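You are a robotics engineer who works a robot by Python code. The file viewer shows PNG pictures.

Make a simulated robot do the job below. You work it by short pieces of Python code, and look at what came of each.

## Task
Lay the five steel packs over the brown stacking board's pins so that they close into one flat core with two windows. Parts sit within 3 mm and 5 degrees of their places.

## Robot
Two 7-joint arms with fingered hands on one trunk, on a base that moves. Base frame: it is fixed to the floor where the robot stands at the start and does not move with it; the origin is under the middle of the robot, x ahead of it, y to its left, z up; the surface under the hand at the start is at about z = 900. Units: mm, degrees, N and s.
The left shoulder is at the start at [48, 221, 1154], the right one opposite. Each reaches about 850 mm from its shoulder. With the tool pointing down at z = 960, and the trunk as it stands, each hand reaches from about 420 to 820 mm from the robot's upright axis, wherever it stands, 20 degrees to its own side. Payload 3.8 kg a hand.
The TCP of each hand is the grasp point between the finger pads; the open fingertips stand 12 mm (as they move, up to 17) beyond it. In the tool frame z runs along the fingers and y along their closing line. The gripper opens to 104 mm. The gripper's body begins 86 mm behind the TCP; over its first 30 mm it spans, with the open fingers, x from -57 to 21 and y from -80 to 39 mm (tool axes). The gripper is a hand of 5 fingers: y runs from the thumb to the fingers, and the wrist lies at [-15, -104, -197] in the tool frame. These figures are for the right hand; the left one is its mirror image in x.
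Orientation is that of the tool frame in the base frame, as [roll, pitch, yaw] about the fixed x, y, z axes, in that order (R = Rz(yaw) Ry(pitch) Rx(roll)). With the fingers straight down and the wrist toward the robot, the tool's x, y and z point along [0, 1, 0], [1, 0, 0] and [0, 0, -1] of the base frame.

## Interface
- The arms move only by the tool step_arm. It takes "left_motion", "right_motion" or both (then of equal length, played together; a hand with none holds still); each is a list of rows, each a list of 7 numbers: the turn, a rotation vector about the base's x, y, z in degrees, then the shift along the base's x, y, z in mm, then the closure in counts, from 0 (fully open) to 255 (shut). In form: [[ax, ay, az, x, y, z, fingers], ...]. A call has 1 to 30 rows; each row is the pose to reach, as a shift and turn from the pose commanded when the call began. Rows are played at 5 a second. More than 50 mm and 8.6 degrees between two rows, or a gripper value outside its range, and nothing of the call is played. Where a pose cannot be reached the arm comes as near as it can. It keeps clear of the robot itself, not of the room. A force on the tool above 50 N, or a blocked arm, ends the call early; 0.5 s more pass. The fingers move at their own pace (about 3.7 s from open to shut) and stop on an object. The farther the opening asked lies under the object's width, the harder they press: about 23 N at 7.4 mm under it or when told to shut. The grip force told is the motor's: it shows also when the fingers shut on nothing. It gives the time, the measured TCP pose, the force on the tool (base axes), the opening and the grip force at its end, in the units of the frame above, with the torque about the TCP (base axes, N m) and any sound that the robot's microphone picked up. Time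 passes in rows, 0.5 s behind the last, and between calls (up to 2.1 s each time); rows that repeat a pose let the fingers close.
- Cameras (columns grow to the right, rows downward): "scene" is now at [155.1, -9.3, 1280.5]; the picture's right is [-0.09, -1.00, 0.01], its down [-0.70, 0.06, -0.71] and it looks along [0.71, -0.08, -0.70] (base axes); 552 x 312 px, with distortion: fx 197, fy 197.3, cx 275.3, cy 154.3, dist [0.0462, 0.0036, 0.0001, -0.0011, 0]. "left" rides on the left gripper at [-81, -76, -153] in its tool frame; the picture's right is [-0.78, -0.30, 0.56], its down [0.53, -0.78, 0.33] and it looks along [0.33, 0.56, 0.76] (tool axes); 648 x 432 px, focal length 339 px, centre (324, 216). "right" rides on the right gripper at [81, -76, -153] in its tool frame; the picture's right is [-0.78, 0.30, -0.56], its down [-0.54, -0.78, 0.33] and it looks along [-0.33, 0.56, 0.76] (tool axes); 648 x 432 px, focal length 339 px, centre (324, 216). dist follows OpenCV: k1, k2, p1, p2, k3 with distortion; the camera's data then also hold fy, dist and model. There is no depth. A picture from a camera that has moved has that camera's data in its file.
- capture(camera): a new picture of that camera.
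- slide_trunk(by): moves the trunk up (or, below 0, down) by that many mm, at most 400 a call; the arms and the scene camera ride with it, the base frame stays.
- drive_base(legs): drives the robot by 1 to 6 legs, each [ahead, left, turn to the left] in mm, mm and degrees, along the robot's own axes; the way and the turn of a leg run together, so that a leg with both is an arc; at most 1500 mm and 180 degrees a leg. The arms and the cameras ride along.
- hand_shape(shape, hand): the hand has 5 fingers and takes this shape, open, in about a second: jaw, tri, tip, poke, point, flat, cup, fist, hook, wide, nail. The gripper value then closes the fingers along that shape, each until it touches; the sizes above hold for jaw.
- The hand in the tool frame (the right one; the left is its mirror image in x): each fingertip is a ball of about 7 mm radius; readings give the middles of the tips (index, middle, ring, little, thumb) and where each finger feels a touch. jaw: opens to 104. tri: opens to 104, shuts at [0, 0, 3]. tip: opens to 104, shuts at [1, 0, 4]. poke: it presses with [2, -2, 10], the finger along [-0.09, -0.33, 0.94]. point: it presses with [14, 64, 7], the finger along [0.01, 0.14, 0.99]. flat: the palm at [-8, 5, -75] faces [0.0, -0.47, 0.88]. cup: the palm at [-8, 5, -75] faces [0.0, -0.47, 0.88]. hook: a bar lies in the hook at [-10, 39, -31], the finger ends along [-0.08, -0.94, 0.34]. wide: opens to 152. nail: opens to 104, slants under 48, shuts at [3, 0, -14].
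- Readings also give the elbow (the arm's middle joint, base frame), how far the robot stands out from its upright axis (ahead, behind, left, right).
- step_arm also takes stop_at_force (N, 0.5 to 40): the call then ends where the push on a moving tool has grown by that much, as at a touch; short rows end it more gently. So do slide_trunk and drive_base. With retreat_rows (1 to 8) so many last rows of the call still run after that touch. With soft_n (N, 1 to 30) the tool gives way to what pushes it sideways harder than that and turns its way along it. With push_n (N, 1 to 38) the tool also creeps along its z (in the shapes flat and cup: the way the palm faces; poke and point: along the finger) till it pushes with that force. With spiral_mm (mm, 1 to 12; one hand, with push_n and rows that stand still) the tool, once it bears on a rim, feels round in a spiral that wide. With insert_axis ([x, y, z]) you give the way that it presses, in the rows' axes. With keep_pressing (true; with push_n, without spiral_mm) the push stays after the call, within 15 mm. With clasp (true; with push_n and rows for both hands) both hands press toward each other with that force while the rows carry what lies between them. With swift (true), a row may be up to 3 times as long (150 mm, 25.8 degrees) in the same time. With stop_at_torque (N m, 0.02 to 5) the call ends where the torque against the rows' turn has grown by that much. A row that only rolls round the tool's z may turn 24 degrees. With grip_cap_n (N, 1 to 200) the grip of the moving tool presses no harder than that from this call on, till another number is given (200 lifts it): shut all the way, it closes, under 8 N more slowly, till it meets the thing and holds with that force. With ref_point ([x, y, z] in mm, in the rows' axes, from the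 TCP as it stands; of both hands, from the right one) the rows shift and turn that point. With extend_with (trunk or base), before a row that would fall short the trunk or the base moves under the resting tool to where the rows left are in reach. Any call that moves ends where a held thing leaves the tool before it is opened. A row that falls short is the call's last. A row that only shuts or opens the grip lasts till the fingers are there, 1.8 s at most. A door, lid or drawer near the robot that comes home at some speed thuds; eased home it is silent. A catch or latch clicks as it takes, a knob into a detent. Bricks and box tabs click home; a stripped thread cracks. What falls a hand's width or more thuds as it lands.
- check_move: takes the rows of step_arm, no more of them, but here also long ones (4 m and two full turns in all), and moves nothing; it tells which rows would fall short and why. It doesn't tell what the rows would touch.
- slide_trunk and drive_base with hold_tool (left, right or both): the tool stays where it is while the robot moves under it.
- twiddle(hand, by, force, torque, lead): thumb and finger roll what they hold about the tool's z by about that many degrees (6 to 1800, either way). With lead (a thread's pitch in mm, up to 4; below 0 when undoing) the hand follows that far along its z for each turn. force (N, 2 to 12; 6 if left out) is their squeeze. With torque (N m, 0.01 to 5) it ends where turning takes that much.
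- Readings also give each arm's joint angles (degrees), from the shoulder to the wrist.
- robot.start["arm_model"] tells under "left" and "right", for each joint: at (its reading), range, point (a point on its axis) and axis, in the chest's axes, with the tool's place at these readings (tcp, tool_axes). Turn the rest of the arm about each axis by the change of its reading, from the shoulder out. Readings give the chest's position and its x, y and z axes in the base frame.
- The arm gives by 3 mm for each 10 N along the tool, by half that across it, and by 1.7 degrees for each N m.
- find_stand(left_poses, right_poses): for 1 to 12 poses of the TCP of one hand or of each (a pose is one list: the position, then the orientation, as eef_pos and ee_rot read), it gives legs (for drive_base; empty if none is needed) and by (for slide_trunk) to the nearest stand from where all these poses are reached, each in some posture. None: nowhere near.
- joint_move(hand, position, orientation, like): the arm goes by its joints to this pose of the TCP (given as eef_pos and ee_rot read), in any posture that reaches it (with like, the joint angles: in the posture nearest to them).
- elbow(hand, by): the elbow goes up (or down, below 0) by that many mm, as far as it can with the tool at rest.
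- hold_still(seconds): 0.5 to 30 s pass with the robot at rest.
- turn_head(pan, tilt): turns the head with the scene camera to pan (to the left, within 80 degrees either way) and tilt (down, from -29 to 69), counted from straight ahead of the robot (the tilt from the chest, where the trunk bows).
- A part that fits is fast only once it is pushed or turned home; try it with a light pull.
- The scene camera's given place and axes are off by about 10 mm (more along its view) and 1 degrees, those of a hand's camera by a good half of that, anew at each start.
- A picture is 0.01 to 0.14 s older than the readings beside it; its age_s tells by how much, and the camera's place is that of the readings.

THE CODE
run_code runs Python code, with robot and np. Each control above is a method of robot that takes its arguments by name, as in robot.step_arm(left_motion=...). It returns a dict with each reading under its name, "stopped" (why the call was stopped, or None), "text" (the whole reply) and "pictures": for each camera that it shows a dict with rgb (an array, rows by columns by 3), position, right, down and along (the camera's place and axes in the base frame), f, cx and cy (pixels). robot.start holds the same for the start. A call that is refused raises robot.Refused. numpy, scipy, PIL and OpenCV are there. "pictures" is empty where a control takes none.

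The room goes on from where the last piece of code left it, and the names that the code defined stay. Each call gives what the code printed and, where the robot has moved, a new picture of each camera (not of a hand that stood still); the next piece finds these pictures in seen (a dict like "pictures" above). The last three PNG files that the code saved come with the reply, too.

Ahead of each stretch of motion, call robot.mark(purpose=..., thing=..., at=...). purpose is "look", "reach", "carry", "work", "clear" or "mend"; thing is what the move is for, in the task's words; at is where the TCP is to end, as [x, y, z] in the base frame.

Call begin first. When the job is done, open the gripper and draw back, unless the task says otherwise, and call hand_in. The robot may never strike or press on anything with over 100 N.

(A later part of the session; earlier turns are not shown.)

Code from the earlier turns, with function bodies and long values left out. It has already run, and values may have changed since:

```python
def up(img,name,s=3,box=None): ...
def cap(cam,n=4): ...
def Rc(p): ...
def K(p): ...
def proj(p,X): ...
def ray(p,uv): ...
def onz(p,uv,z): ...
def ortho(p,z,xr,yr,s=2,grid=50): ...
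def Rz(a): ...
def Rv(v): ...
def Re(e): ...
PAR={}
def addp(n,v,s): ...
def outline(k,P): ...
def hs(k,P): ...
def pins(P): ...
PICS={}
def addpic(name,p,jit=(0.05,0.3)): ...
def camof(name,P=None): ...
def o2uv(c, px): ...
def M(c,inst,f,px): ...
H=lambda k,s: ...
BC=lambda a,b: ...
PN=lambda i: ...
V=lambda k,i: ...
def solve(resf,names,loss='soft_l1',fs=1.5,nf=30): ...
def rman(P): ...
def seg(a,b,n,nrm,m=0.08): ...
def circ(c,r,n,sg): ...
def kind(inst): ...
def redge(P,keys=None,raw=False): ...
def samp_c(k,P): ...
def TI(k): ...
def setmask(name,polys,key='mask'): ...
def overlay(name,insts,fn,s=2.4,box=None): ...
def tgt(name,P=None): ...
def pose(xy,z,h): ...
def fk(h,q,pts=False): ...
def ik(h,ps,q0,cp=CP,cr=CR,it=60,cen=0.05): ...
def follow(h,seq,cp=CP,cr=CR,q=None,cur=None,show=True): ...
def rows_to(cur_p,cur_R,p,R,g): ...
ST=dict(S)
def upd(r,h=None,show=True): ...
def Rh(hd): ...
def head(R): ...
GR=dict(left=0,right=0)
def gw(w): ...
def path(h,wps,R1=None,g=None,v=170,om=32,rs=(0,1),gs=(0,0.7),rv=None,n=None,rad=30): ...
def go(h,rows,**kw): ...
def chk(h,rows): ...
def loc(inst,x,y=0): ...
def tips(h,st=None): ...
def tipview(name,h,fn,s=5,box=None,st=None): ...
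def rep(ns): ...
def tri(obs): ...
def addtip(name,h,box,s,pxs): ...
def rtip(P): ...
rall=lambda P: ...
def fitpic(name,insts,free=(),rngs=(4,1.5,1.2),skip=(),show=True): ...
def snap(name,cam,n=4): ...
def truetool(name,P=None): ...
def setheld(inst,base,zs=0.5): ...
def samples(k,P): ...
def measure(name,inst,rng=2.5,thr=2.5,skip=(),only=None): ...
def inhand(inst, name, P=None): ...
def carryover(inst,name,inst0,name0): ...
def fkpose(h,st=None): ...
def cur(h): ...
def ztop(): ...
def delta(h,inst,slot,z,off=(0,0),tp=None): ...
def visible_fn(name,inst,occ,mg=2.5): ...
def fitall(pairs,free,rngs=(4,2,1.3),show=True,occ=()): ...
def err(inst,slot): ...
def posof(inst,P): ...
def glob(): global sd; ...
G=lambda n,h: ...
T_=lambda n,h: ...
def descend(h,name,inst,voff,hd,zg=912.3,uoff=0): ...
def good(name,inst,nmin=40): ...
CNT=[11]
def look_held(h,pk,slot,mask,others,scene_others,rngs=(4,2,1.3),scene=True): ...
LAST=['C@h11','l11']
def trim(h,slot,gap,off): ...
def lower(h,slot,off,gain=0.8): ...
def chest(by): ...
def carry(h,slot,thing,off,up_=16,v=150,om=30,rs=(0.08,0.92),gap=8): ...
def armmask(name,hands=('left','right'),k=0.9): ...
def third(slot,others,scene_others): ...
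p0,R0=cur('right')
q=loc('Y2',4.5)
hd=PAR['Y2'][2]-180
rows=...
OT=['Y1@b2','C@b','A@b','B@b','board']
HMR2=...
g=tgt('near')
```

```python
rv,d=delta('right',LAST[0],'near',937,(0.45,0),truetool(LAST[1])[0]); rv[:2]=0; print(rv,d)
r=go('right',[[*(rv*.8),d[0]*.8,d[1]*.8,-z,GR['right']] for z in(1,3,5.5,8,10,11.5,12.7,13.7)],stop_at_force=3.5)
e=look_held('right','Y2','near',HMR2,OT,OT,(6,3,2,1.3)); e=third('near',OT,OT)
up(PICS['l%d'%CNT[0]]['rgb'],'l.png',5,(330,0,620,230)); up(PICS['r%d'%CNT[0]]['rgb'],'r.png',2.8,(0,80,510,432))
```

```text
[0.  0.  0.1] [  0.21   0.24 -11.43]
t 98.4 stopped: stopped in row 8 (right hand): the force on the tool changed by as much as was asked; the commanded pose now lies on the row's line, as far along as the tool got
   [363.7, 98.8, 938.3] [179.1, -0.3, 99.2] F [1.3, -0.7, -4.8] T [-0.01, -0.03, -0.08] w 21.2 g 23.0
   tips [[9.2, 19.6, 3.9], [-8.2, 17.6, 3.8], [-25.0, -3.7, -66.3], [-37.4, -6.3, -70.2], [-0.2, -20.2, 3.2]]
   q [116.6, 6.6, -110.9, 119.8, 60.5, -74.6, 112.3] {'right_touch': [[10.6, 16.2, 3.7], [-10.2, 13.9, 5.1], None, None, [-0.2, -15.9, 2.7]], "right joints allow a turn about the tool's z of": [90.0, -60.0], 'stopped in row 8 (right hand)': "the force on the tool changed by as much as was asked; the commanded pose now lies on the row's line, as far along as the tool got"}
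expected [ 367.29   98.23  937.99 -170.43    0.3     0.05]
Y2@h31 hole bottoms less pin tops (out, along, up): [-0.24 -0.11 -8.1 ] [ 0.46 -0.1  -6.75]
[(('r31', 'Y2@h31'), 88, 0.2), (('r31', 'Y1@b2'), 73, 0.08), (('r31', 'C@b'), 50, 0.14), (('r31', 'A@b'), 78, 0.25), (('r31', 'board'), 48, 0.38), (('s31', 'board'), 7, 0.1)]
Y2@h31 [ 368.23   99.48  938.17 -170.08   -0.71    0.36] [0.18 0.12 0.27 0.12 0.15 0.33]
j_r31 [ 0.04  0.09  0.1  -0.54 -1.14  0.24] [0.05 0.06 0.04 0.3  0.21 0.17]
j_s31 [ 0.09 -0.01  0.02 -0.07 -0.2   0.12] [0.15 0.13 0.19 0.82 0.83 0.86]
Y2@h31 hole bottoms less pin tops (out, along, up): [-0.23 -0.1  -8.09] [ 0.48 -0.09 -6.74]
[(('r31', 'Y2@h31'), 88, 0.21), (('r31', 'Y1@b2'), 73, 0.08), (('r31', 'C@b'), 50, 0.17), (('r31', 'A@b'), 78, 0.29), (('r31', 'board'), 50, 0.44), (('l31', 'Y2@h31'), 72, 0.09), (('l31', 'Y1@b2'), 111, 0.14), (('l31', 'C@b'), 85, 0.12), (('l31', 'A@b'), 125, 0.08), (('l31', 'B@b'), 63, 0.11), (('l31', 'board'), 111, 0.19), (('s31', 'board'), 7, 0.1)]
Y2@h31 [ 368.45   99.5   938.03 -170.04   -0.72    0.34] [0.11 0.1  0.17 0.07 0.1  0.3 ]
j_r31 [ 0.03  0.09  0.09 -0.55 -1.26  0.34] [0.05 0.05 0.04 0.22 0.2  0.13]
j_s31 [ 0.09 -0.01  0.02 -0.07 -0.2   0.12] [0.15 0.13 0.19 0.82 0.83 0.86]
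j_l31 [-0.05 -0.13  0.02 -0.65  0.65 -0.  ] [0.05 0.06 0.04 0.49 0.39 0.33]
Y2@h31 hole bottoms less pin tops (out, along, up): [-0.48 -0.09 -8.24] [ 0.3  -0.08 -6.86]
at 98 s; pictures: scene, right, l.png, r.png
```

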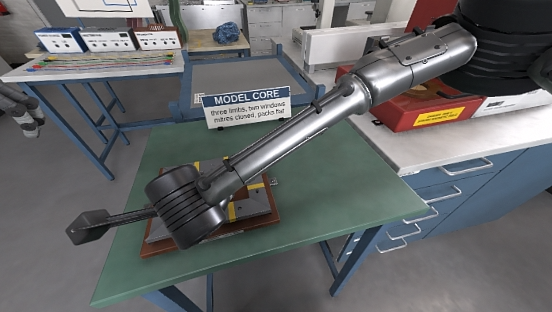

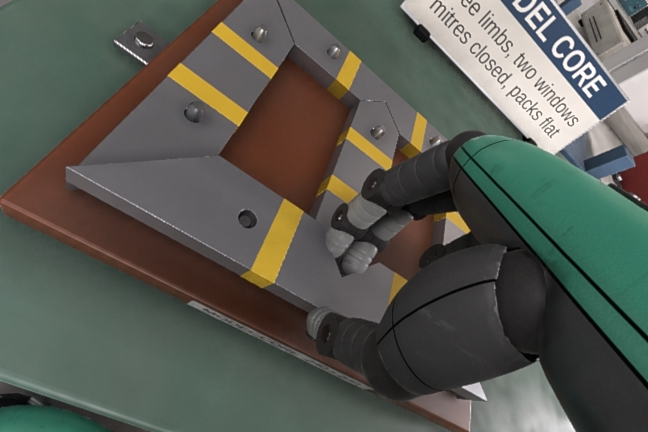

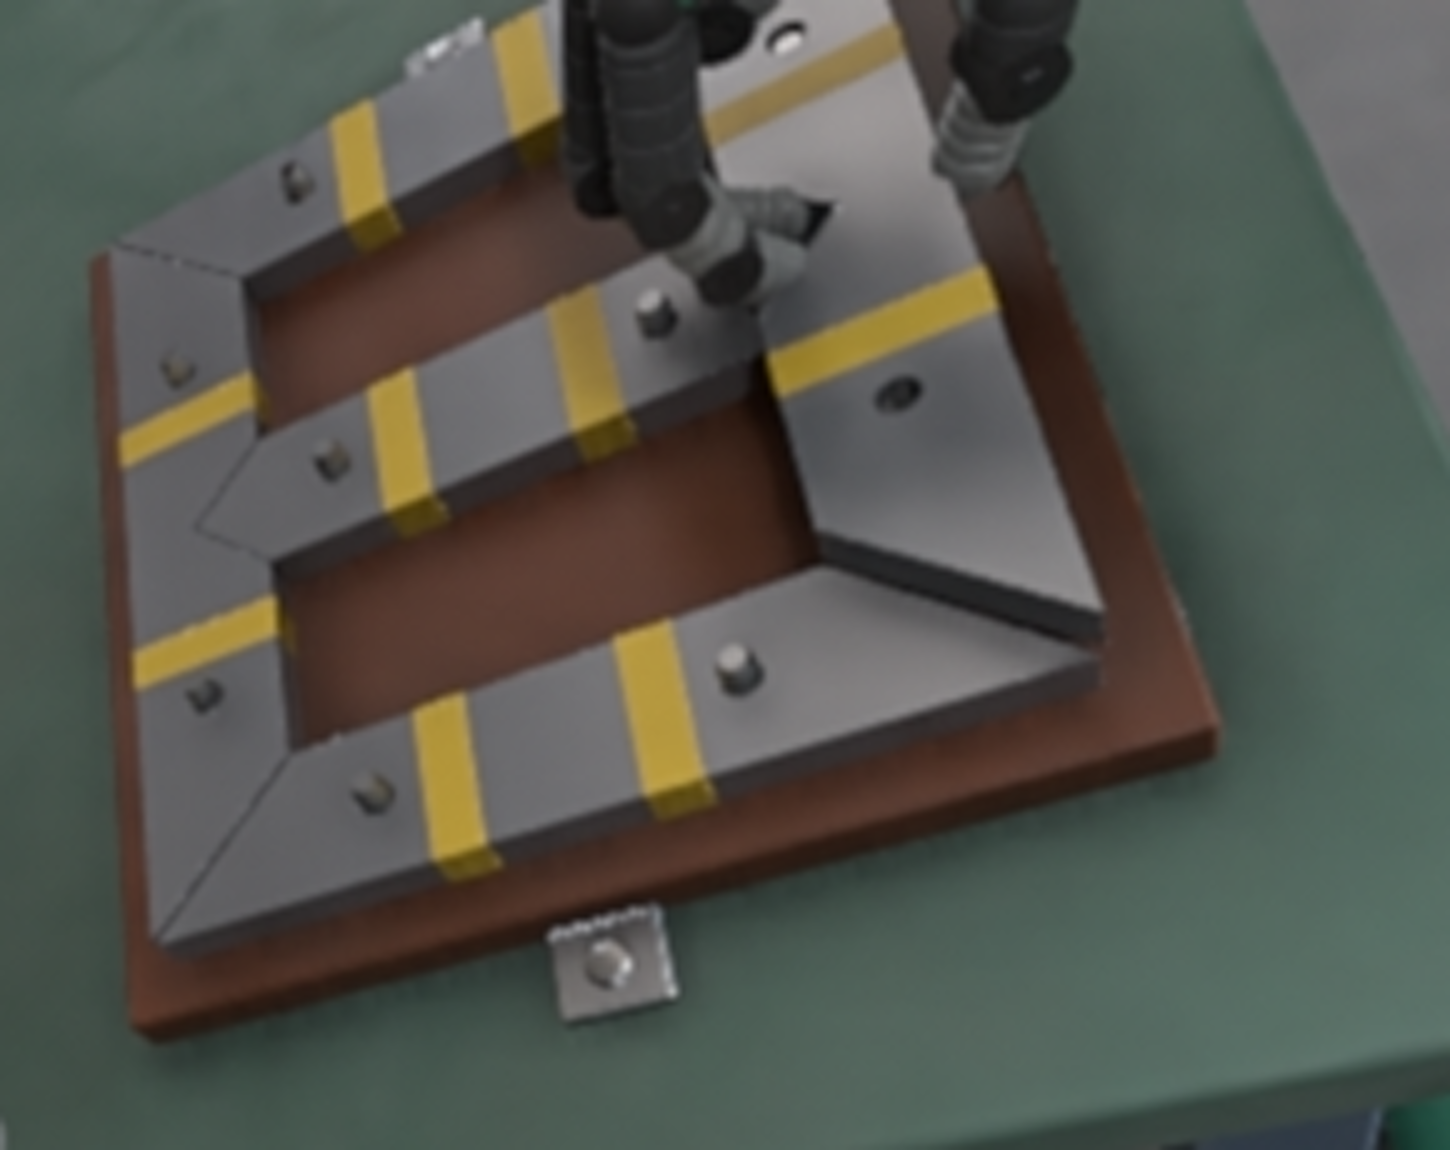

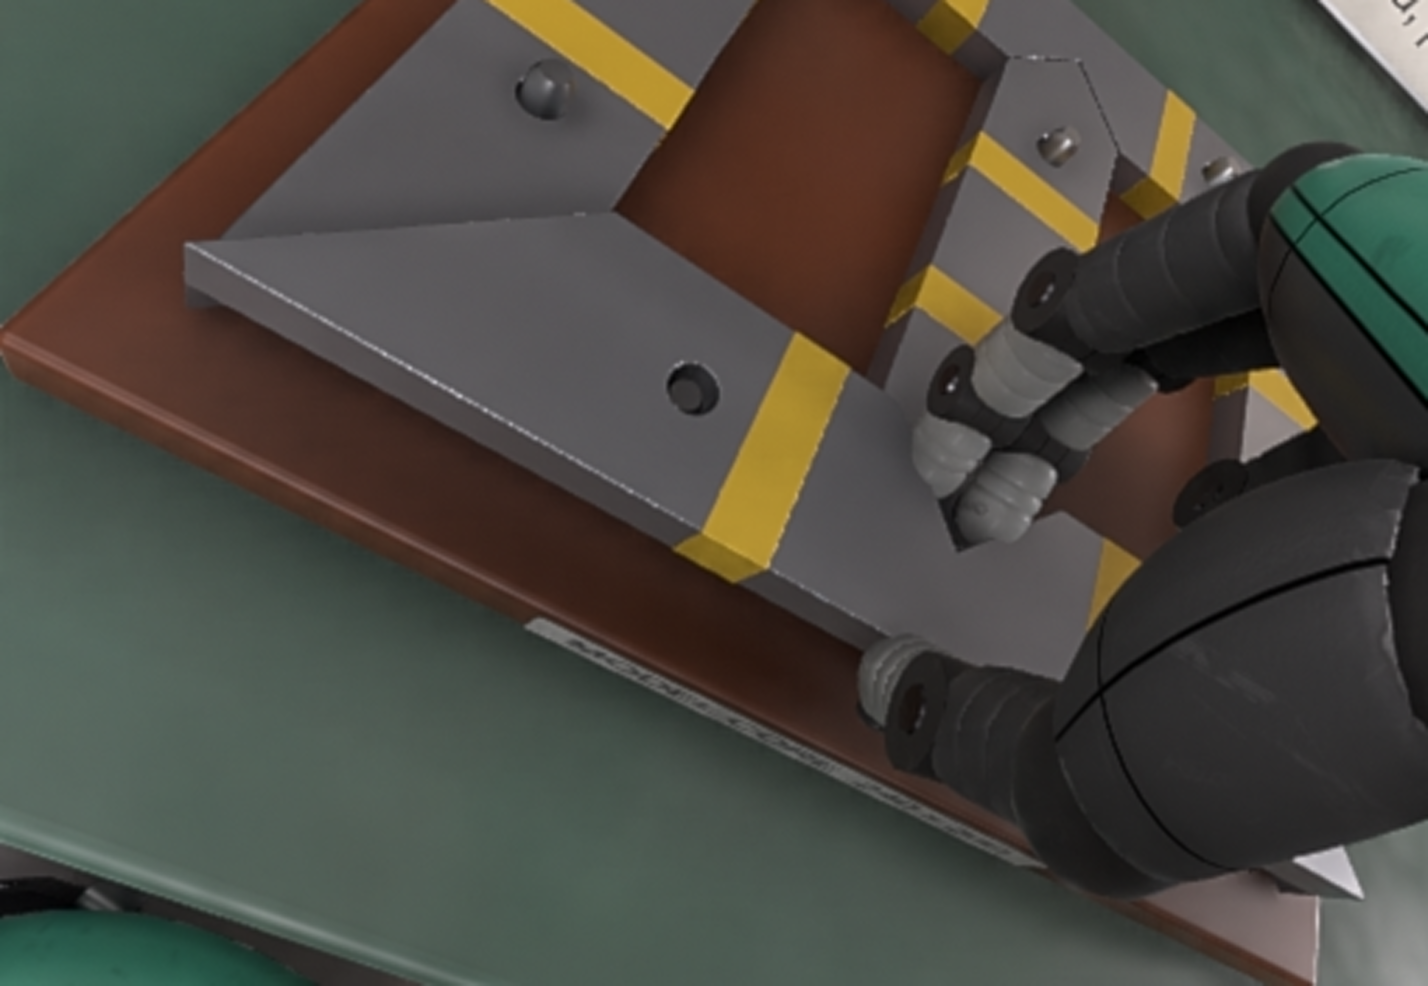

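```python
r=go('right',[[0,0,-0.3,-0.3,-0.05,-0.1,GR['right']],[0,0,-0.55,-0.55,-0.1,-0.5,GR['right']]])
e=look_held('right','Y2','near',HMR2,OT,OT,(6,3,2,1.3)); e=third('near',OT,OT)
```

```text
t 98.9 stopped: None
   [363.5, 98.6, 938.3] [179.1, -0.3, 99.1] F [1.3, 1.1, -5.8] T [0.03, -0.07, -0.11] w 21.2 g 22.6
   tips [[9.2, 19.6, 3.9], [-8.2, 17.6, 3.8], [-25.0, -3.7, -66.3], [-37.4, -6.3, -70.2], [-0.2, -20.2, 3.2]]
   q [116.6, 6.7, -110.9, 119.9, 60.5, -74.6, 112.4] {'right_touch': [[10.6, 16.3, 3.3], [-10.1, 13.9, 5.2], None, None, [0.3, -16.0, 3.0]], "right joints allow a turn about the tool's z of": [100.0, -60.0]}
expected [ 367.21   98.24  938.03 -170.05   -0.78    0.23]
Y2@h32 hole bottoms less pin tops (out, along, up): [ 0.19 -0.03 -8.17] [ 0.44 -0.02 -6.91]
[(('r32', 'Y2@h32'), 88, 0.16), (('r32', 'Y1@b2'), 76, 0.1), (('r32', 'C@b'), 52, 0.15), (('r32', 'A@b'), 78, 0.2), (('r32', 'board'), 46, 0.35), (('s32', 'board'), 6, 0.11)]
Y2@h32 [ 368.06   99.38  938.04 -170.32   -0.66    0.34] [0.17 0.11 0.26 0.11 0.15 0.31]
j_r32 [ 0.06  0.11  0.1  -0.69 -1.15  0.29] [0.05 0.06 0.04 0.29 0.2  0.16]
j_s32 [ 0.05 -0.02  0.01 -0.06 -0.1   0.08] [0.17 0.13 0.19 0.82 0.85 0.87]
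Y2@h32 hole bottoms less pin tops (out, along, up): [ 0.19 -0.03 -8.18] [ 0.44 -0.02 -6.92]
[(('r32', 'Y2@h32'), 88, 0.15), (('r32', 'Y1@b2'), 76, 0.1), (('r32', 'C@b'), 51, 0.16), (('r32', 'A@b'), 78, 0.24), (('r32', 'board'), 46, 0.38), (('l32', 'Y2@h32'), 71, 0.1), (('l32', 'Y1@b2'), 107, 0.11), (('l32', 'C@b'), 88, 0.1), (('l32', 'A@b'), 124, 0.08), (('l32', 'B@b'), 64, 0.1), (('l32', 'board'), 100, 0.19), (('s32', 'board'), 6, 0.11)]
Y2@h32 [ 368.19   99.37  938.01 -170.28   -0.66    0.31] [0.11 0.1  0.17 0.07 0.1  0.29]
j_r32 [ 0.04  0.11  0.08 -0.63 -1.25  0.32] [0.05 0.05 0.04 0.22 0.19 0.12]
j_s32 [ 0.05 -0.02  0.01 -0.06 -0.1   0.08] [0.17 0.13 0.19 0.82 0.85 0.87]
j_l32 [-0.03 -0.12  0.01 -0.71  0.75 -0.01] [0.05 0.06 0.04 0.49 0.39 0.33]
Y2@h32 hole bottoms less pin tops (out, along, up): [ 0.03  0.   -8.2 ] [ 0.34  0.01 -6.94]
at 99 s; pictures: scene
```

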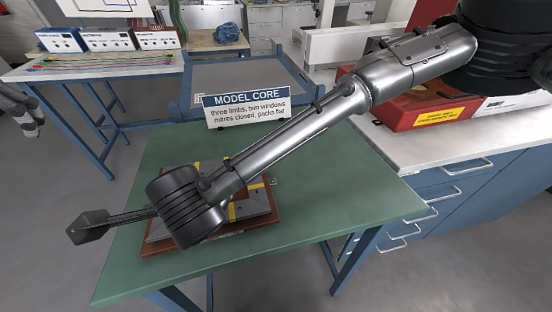

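```python
p0,R0=cur('right')
robot.mark(purpose='clear',thing='steel pack (near yoke)',at=[470.,-200.,1080.])
r=go('right',[[0,0,0,0,0,0,gw(w_)] for w_ in(18,22,25,28,31,34,38)]); print([l for l in r['text'].split('\n') if 'sound' in l or 'heard' in l or 'stopp' in l])
snap('l33','left'); armmask('l33',('right',)); snap('r33','right'); CNT[0]=33
up(PICS['l33']['rgb'],'l.png',5,(330,0,620,230)); up(PICS['r33']['rgb'],'r.png',2.8,(0,80,510,432))
```

```text
t 100.8 stopped: None
   [362.6, 100.5, 939.0] [179.1, -0.3, 99.2] F [-0.8, 0.6, 1.2] T [-0.01, -0.03, -0.02] w 41.5 g 0.1
   tips [[8.4, 30.7, 3.4], [-9.0, 27.7, 4.2], [-25.2, -8.2, -57.0], [-36.8, -7.6, -62.7], [0.2, -27.0, 3.4]]
   q [116.5, 6.6, -110.9, 119.8, 60.5, -74.6, 112.4] {'left_mean force': [-0.21, 0.1, -0.21], 'right_mean force': [0.52, 0.03, -0.34], 'right_touch': [None, [-11.7, 25.4, 12.4], None, None, None], "right joints allow a turn about the tool's z of": [100.0, -60.0]}
[]
at 101 s; pictures: scene, right, l.png, r.png
```

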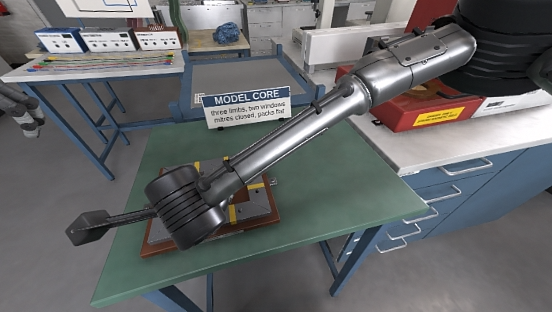

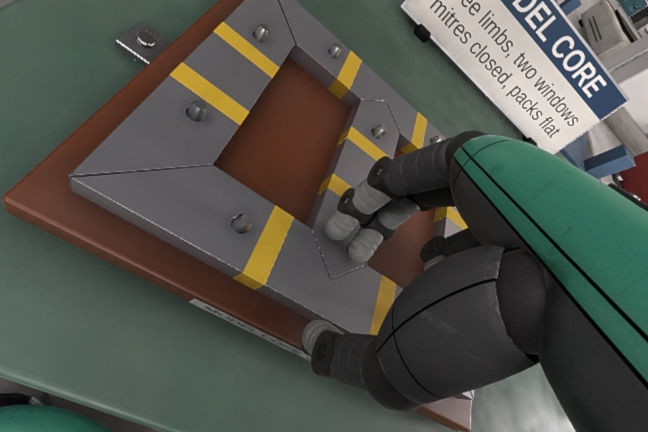

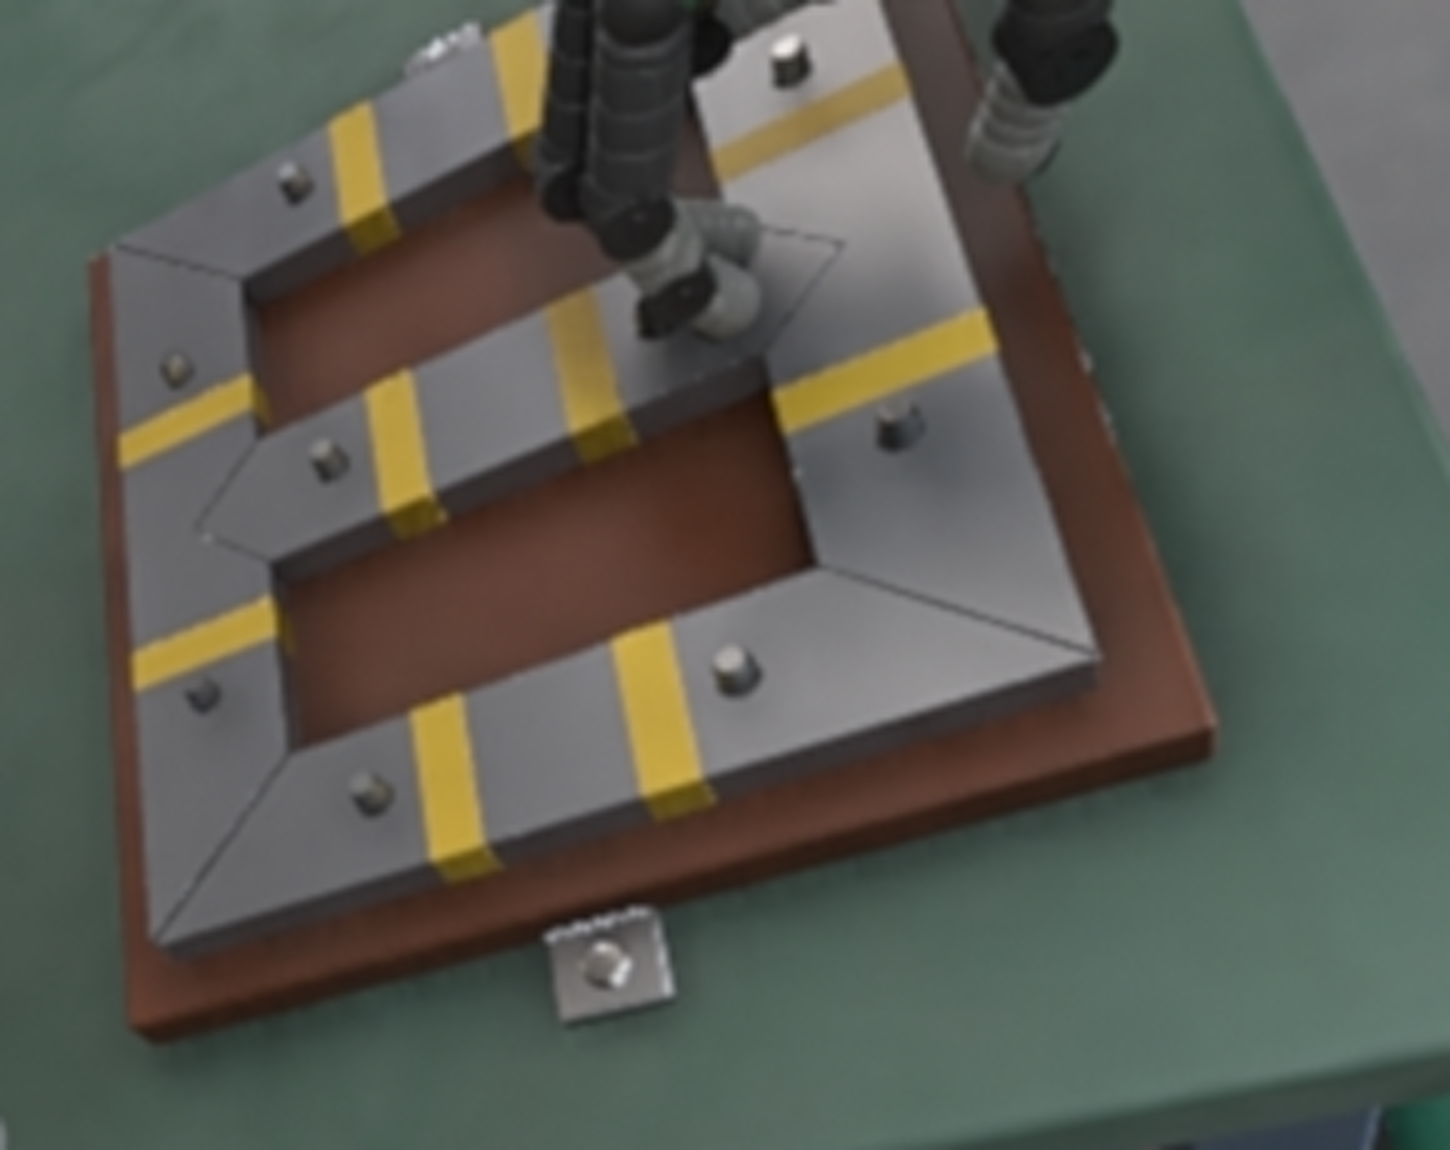

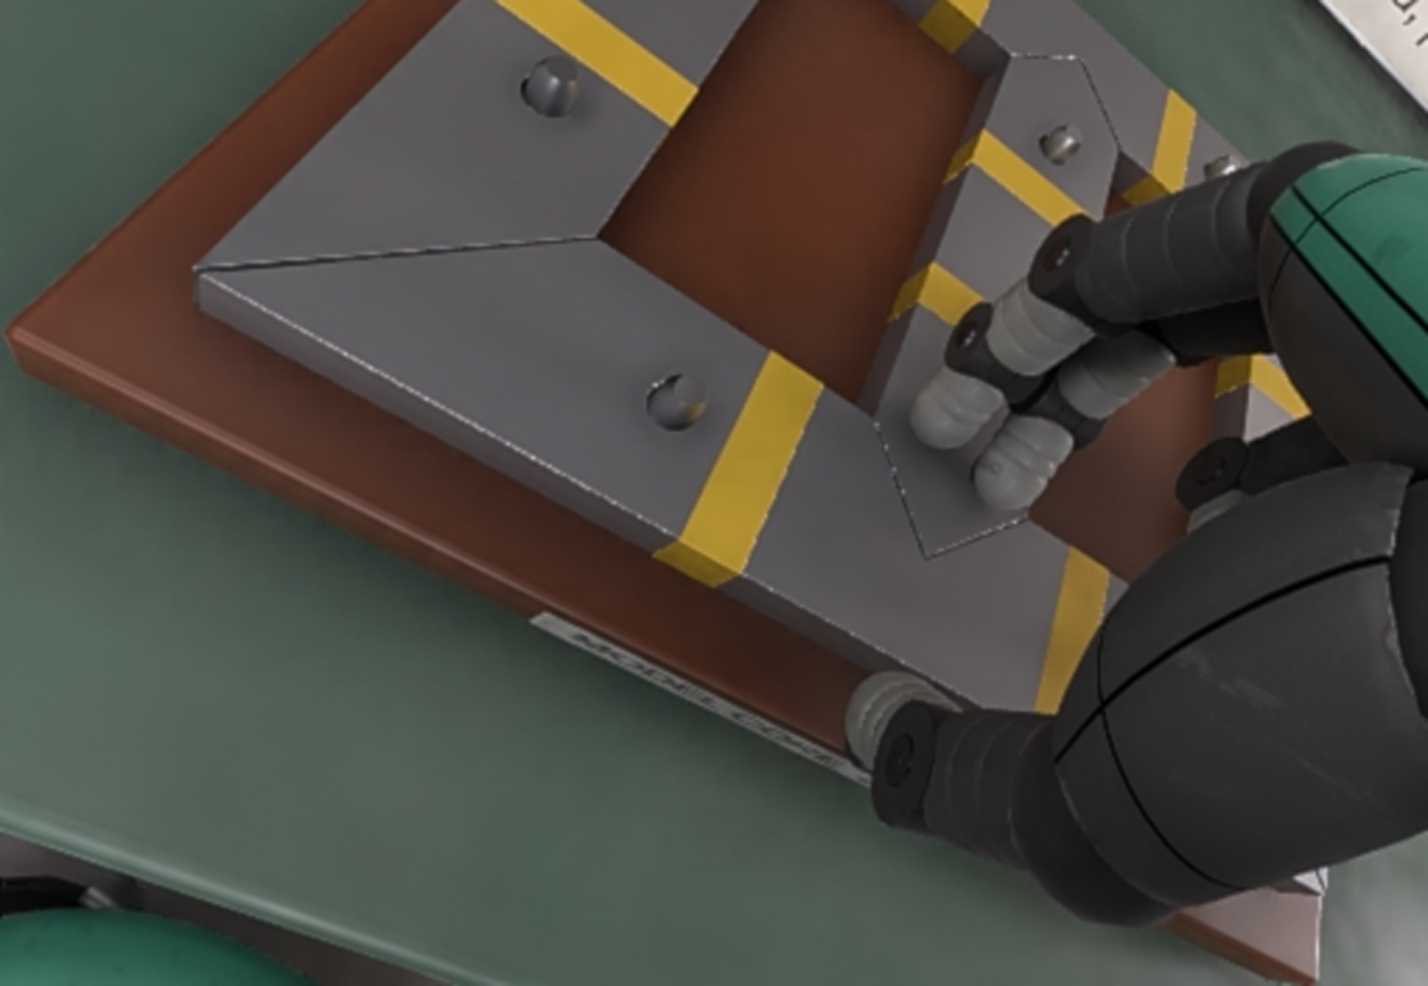

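```python
p0,R0=cur('right')
rows=path('right',[[p0[0],p0[1],985],[470,-190,1070]],Rh(20),0.,rs=(0.15,1),gs=(0.25,0.9),rad=30,v=200)
assert chk('right',rows)
n=len(rows); lrows=[[0.,0.,0.,0.,0.,0.,float(GR['left']*max(0,1-(i+1)/(n-2)))] for i in range(n)]
r=upd(robot.step_arm(right_motion=rows,left_motion=lrows),'right'); GR.update(left=0,right=0); print(ST['left_gripper_width'],ST['left_eef_pos'])
snap('l34','left',6); armmask('l34',('right',)); snap('r34','right',6); snap('s34','scene',6); armmask('s34')
addp('Y2@b',tgt('near'),[1,1,1]); FIN={}
for k,b,sl in[('Y1','Y1@b2','far'),('C','C@b','mid'),('A','A@b','left'),('B','B@b','right'),('Y2','Y2@b','near')]:
    setheld(k+'@f',b); FIN[k+'@f']=sl
AL=list(FIN)+['board']; V3={n:AL for n in('l34','r34','s34')}
fitall(V3,['j_l34','j_r34','j_s34'],(5,3,2),show=False)
fitall(V3,['j_l34','j_r34','j_s34']+list(FIN),(2,1.3))
for k,sl in FIN.items(): err(k,sl); print('   turn',(PAR[k][3]-tgt(sl)[2]+180)%360-180)
up(PICS['l34']['rgb'],'l.png',5,(330,0,620,230)); up(PICS['s34']['rgb'],'s.png',6,(110,80,330,270)); up(PICS['r34']['rgb'],'r.png',2.2)
```

```text
13 rows: every row is in reach
right fingertips at the last pose, as now bent (base frame): [[495.0, -173.0, 1064.0], [499.0, -191.0, 1065.0], [471.0, -218.0, 1126.0], [476.0, -229.0, 1132.0], [445.0, -201.0, 1066.0]]
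t 103.9 stopped: None
   [470.3, -192.4, 1068.7] [-179.9, 0.2, 109.4] F [0.2, -0.2, -0.3] T [0.0, 0.02, 0.0] w 98.3 g 0.0
   tips [[9.4, 57.3, 3.7], [-8.8, 59.6, 4.1], [-24.9, -6.9, -55.0], [-35.9, -9.5, -62.3], [-0.1, -59.4, 1.2]]
   q [131.2, 68.7, -112.2, 123.4, 84.1, -61.9, 38.1] {"left joints allow a turn about the tool's z of": [40.0, -220.0], "right joints allow a turn about the tool's z of": [160.0, -190.0]}
101.4 [440.5, 389.3, 1103.9]
[(('l34', 'Y1@f'), 115, 0.12), (('l34', 'C@f'), 91, 0.11), (('l34', 'A@f'), 126, 0.07), (('l34', 'B@f'), 86, 0.11), (('l34', 'Y2@f'), 94, 0.09), (('l34', 'board'), 155, 0.14), (('r34', 'Y1@f'), 46, 0.11), (('r34', 'B@f'), 76, 0.09), (('r34', 'board'), 33, 0.13), (('s34', 'Y1@f'), 106, 0.15), (('s34', 'C@f'), 69, 0.14), (('s34', 'A@f'), 94, 0.15), (('s34', 'B@f'), 91, 0.1), (('s34', 'Y2@f'), 101, 0.18), (('s34', 'board'), 58, 0.14)]
j_l34 [-0.05 -0.13 -0.   -0.81  0.54 -0.35] [0.07 0.08 0.06 0.59 0.52 0.41]
j_r34 [ 0.07  0.1  -0.08  0.47  0.34 -0.11] [0.1  0.12 0.11 0.68 0.61 0.61]
j_s34 [-0.   -0.01  0.03  0.24 -0.2   0.17] [0.08 0.08 0.08 0.72 0.73 0.54]
Y1@f [526.43 125.84 927.06   9.75   0.2   -0.33] [0.18 0.17 0.22 0.13 0.18 0.41]
C@f [447.37 112.73 926.99 -80.39  -0.11  -0.5 ] [0.16 0.24 0.29 0.27 0.32 0.58]
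A@f [430.33 211.6  927.21  99.55   0.     0.63] [0.16 0.19 0.3  0.13 0.2  0.55]
B@f [464.22  14.33 926.76 -80.44  -0.    -0.04] [0.16 0.15 0.21 0.12 0.18 0.41]
Y2@f [ 368.72   99.46  927.19 -170.45   -0.15    0.44] [0.13 0.22 0.26 0.08 0.16 0.65]
Y1@f hole bottoms less pin tops (out, along, up): [  0.14  -0.27 -18.34] [  0.52  -0.27 -18.72]
   turn 0.194784316320181
C@f hole bottoms less pin tops (out, along, up): [  0.15   0.08 -18.67] [  0.23   0.08 -18.52]
   turn 0.05463206380309771
A@f hole bottoms less pin tops (out, along, up): [  0.18   0.29 -18.37] [  0.16   0.29 -18.38]
   turn -0.011611782373137203
B@f hole bottoms less pin tops (out, along, up): [ -0.01   0.37 -18.82] [ -0.01   0.37 -18.82]
   turn -0.0014033418377152884
Y2@f hole bottoms less pin tops (out, along, up): [ -0.37   0.1  -18.54] [ -0.37   0.1  -18.25]
   turn -0.005885438499262818
at 104 s; pictures: scene, right, left, l.png, s.png, r.png
```

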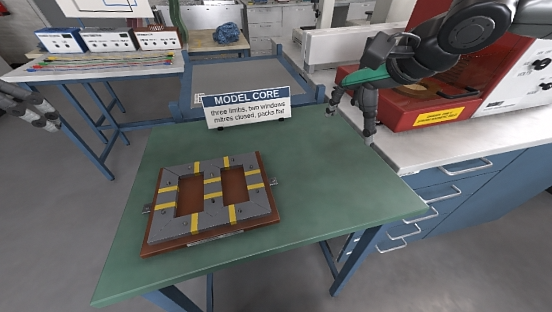

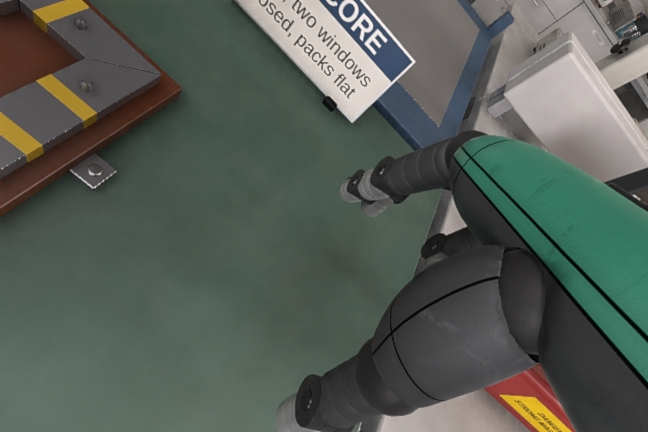

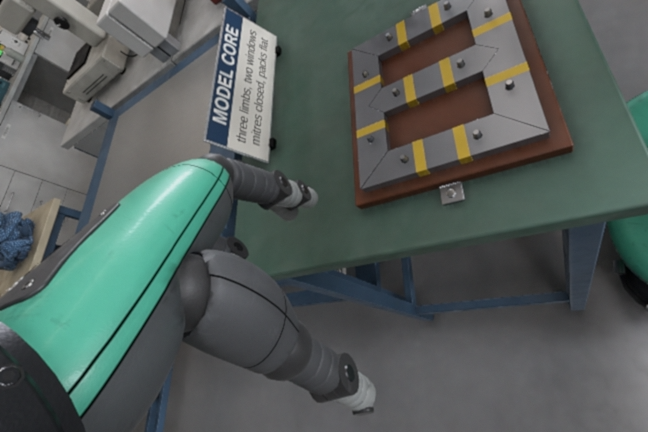

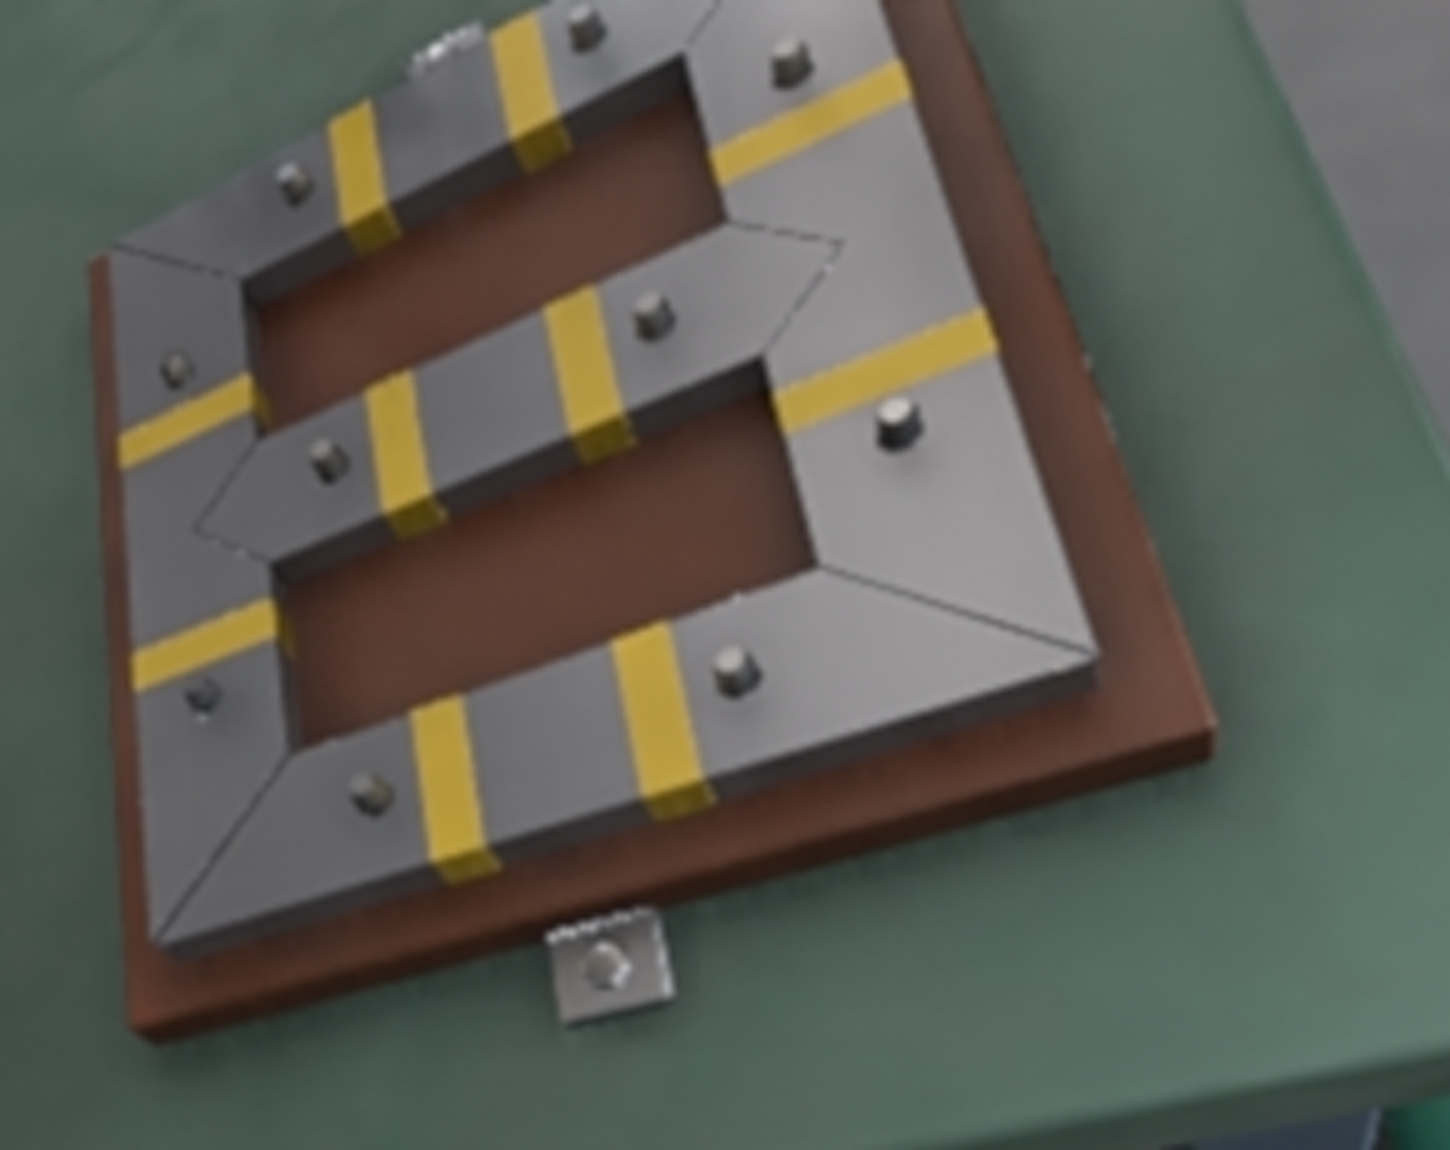

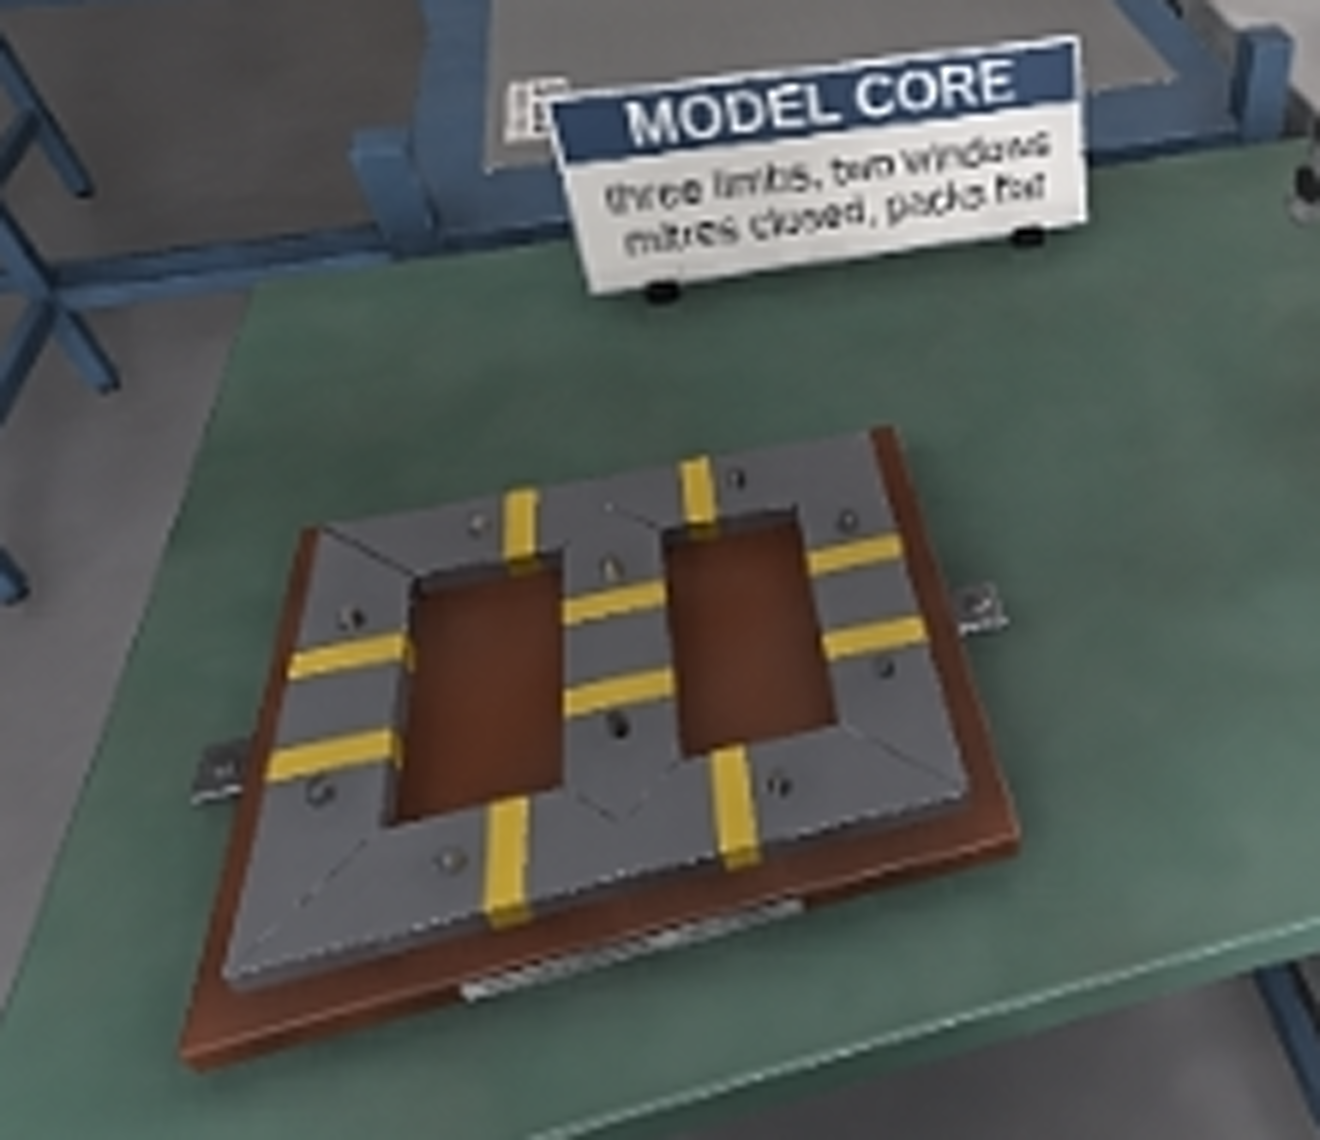

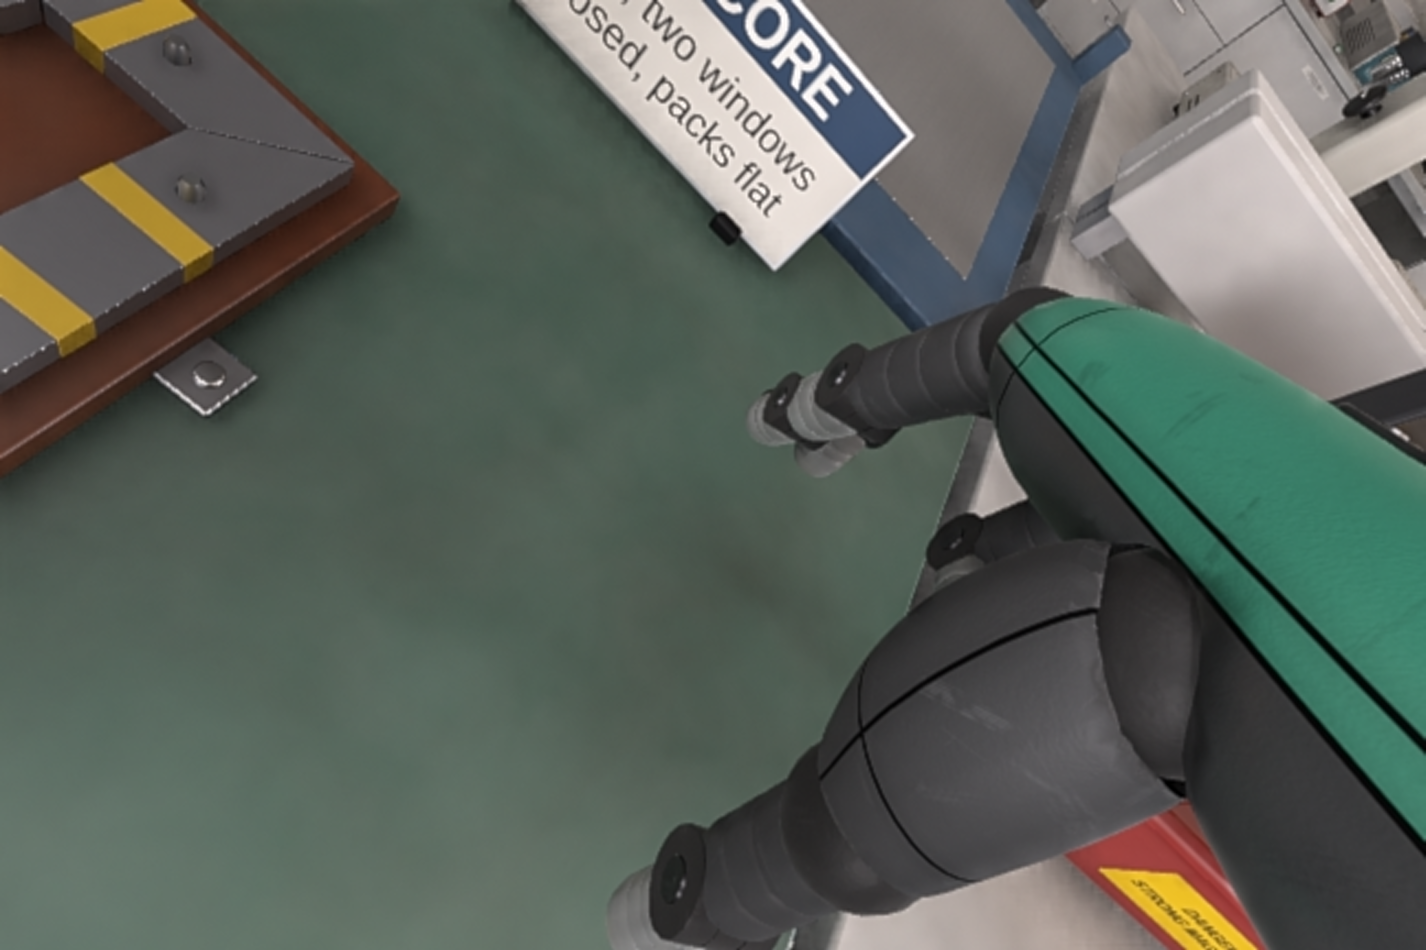

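Request:
hand_in()

```text
Handed in.
```

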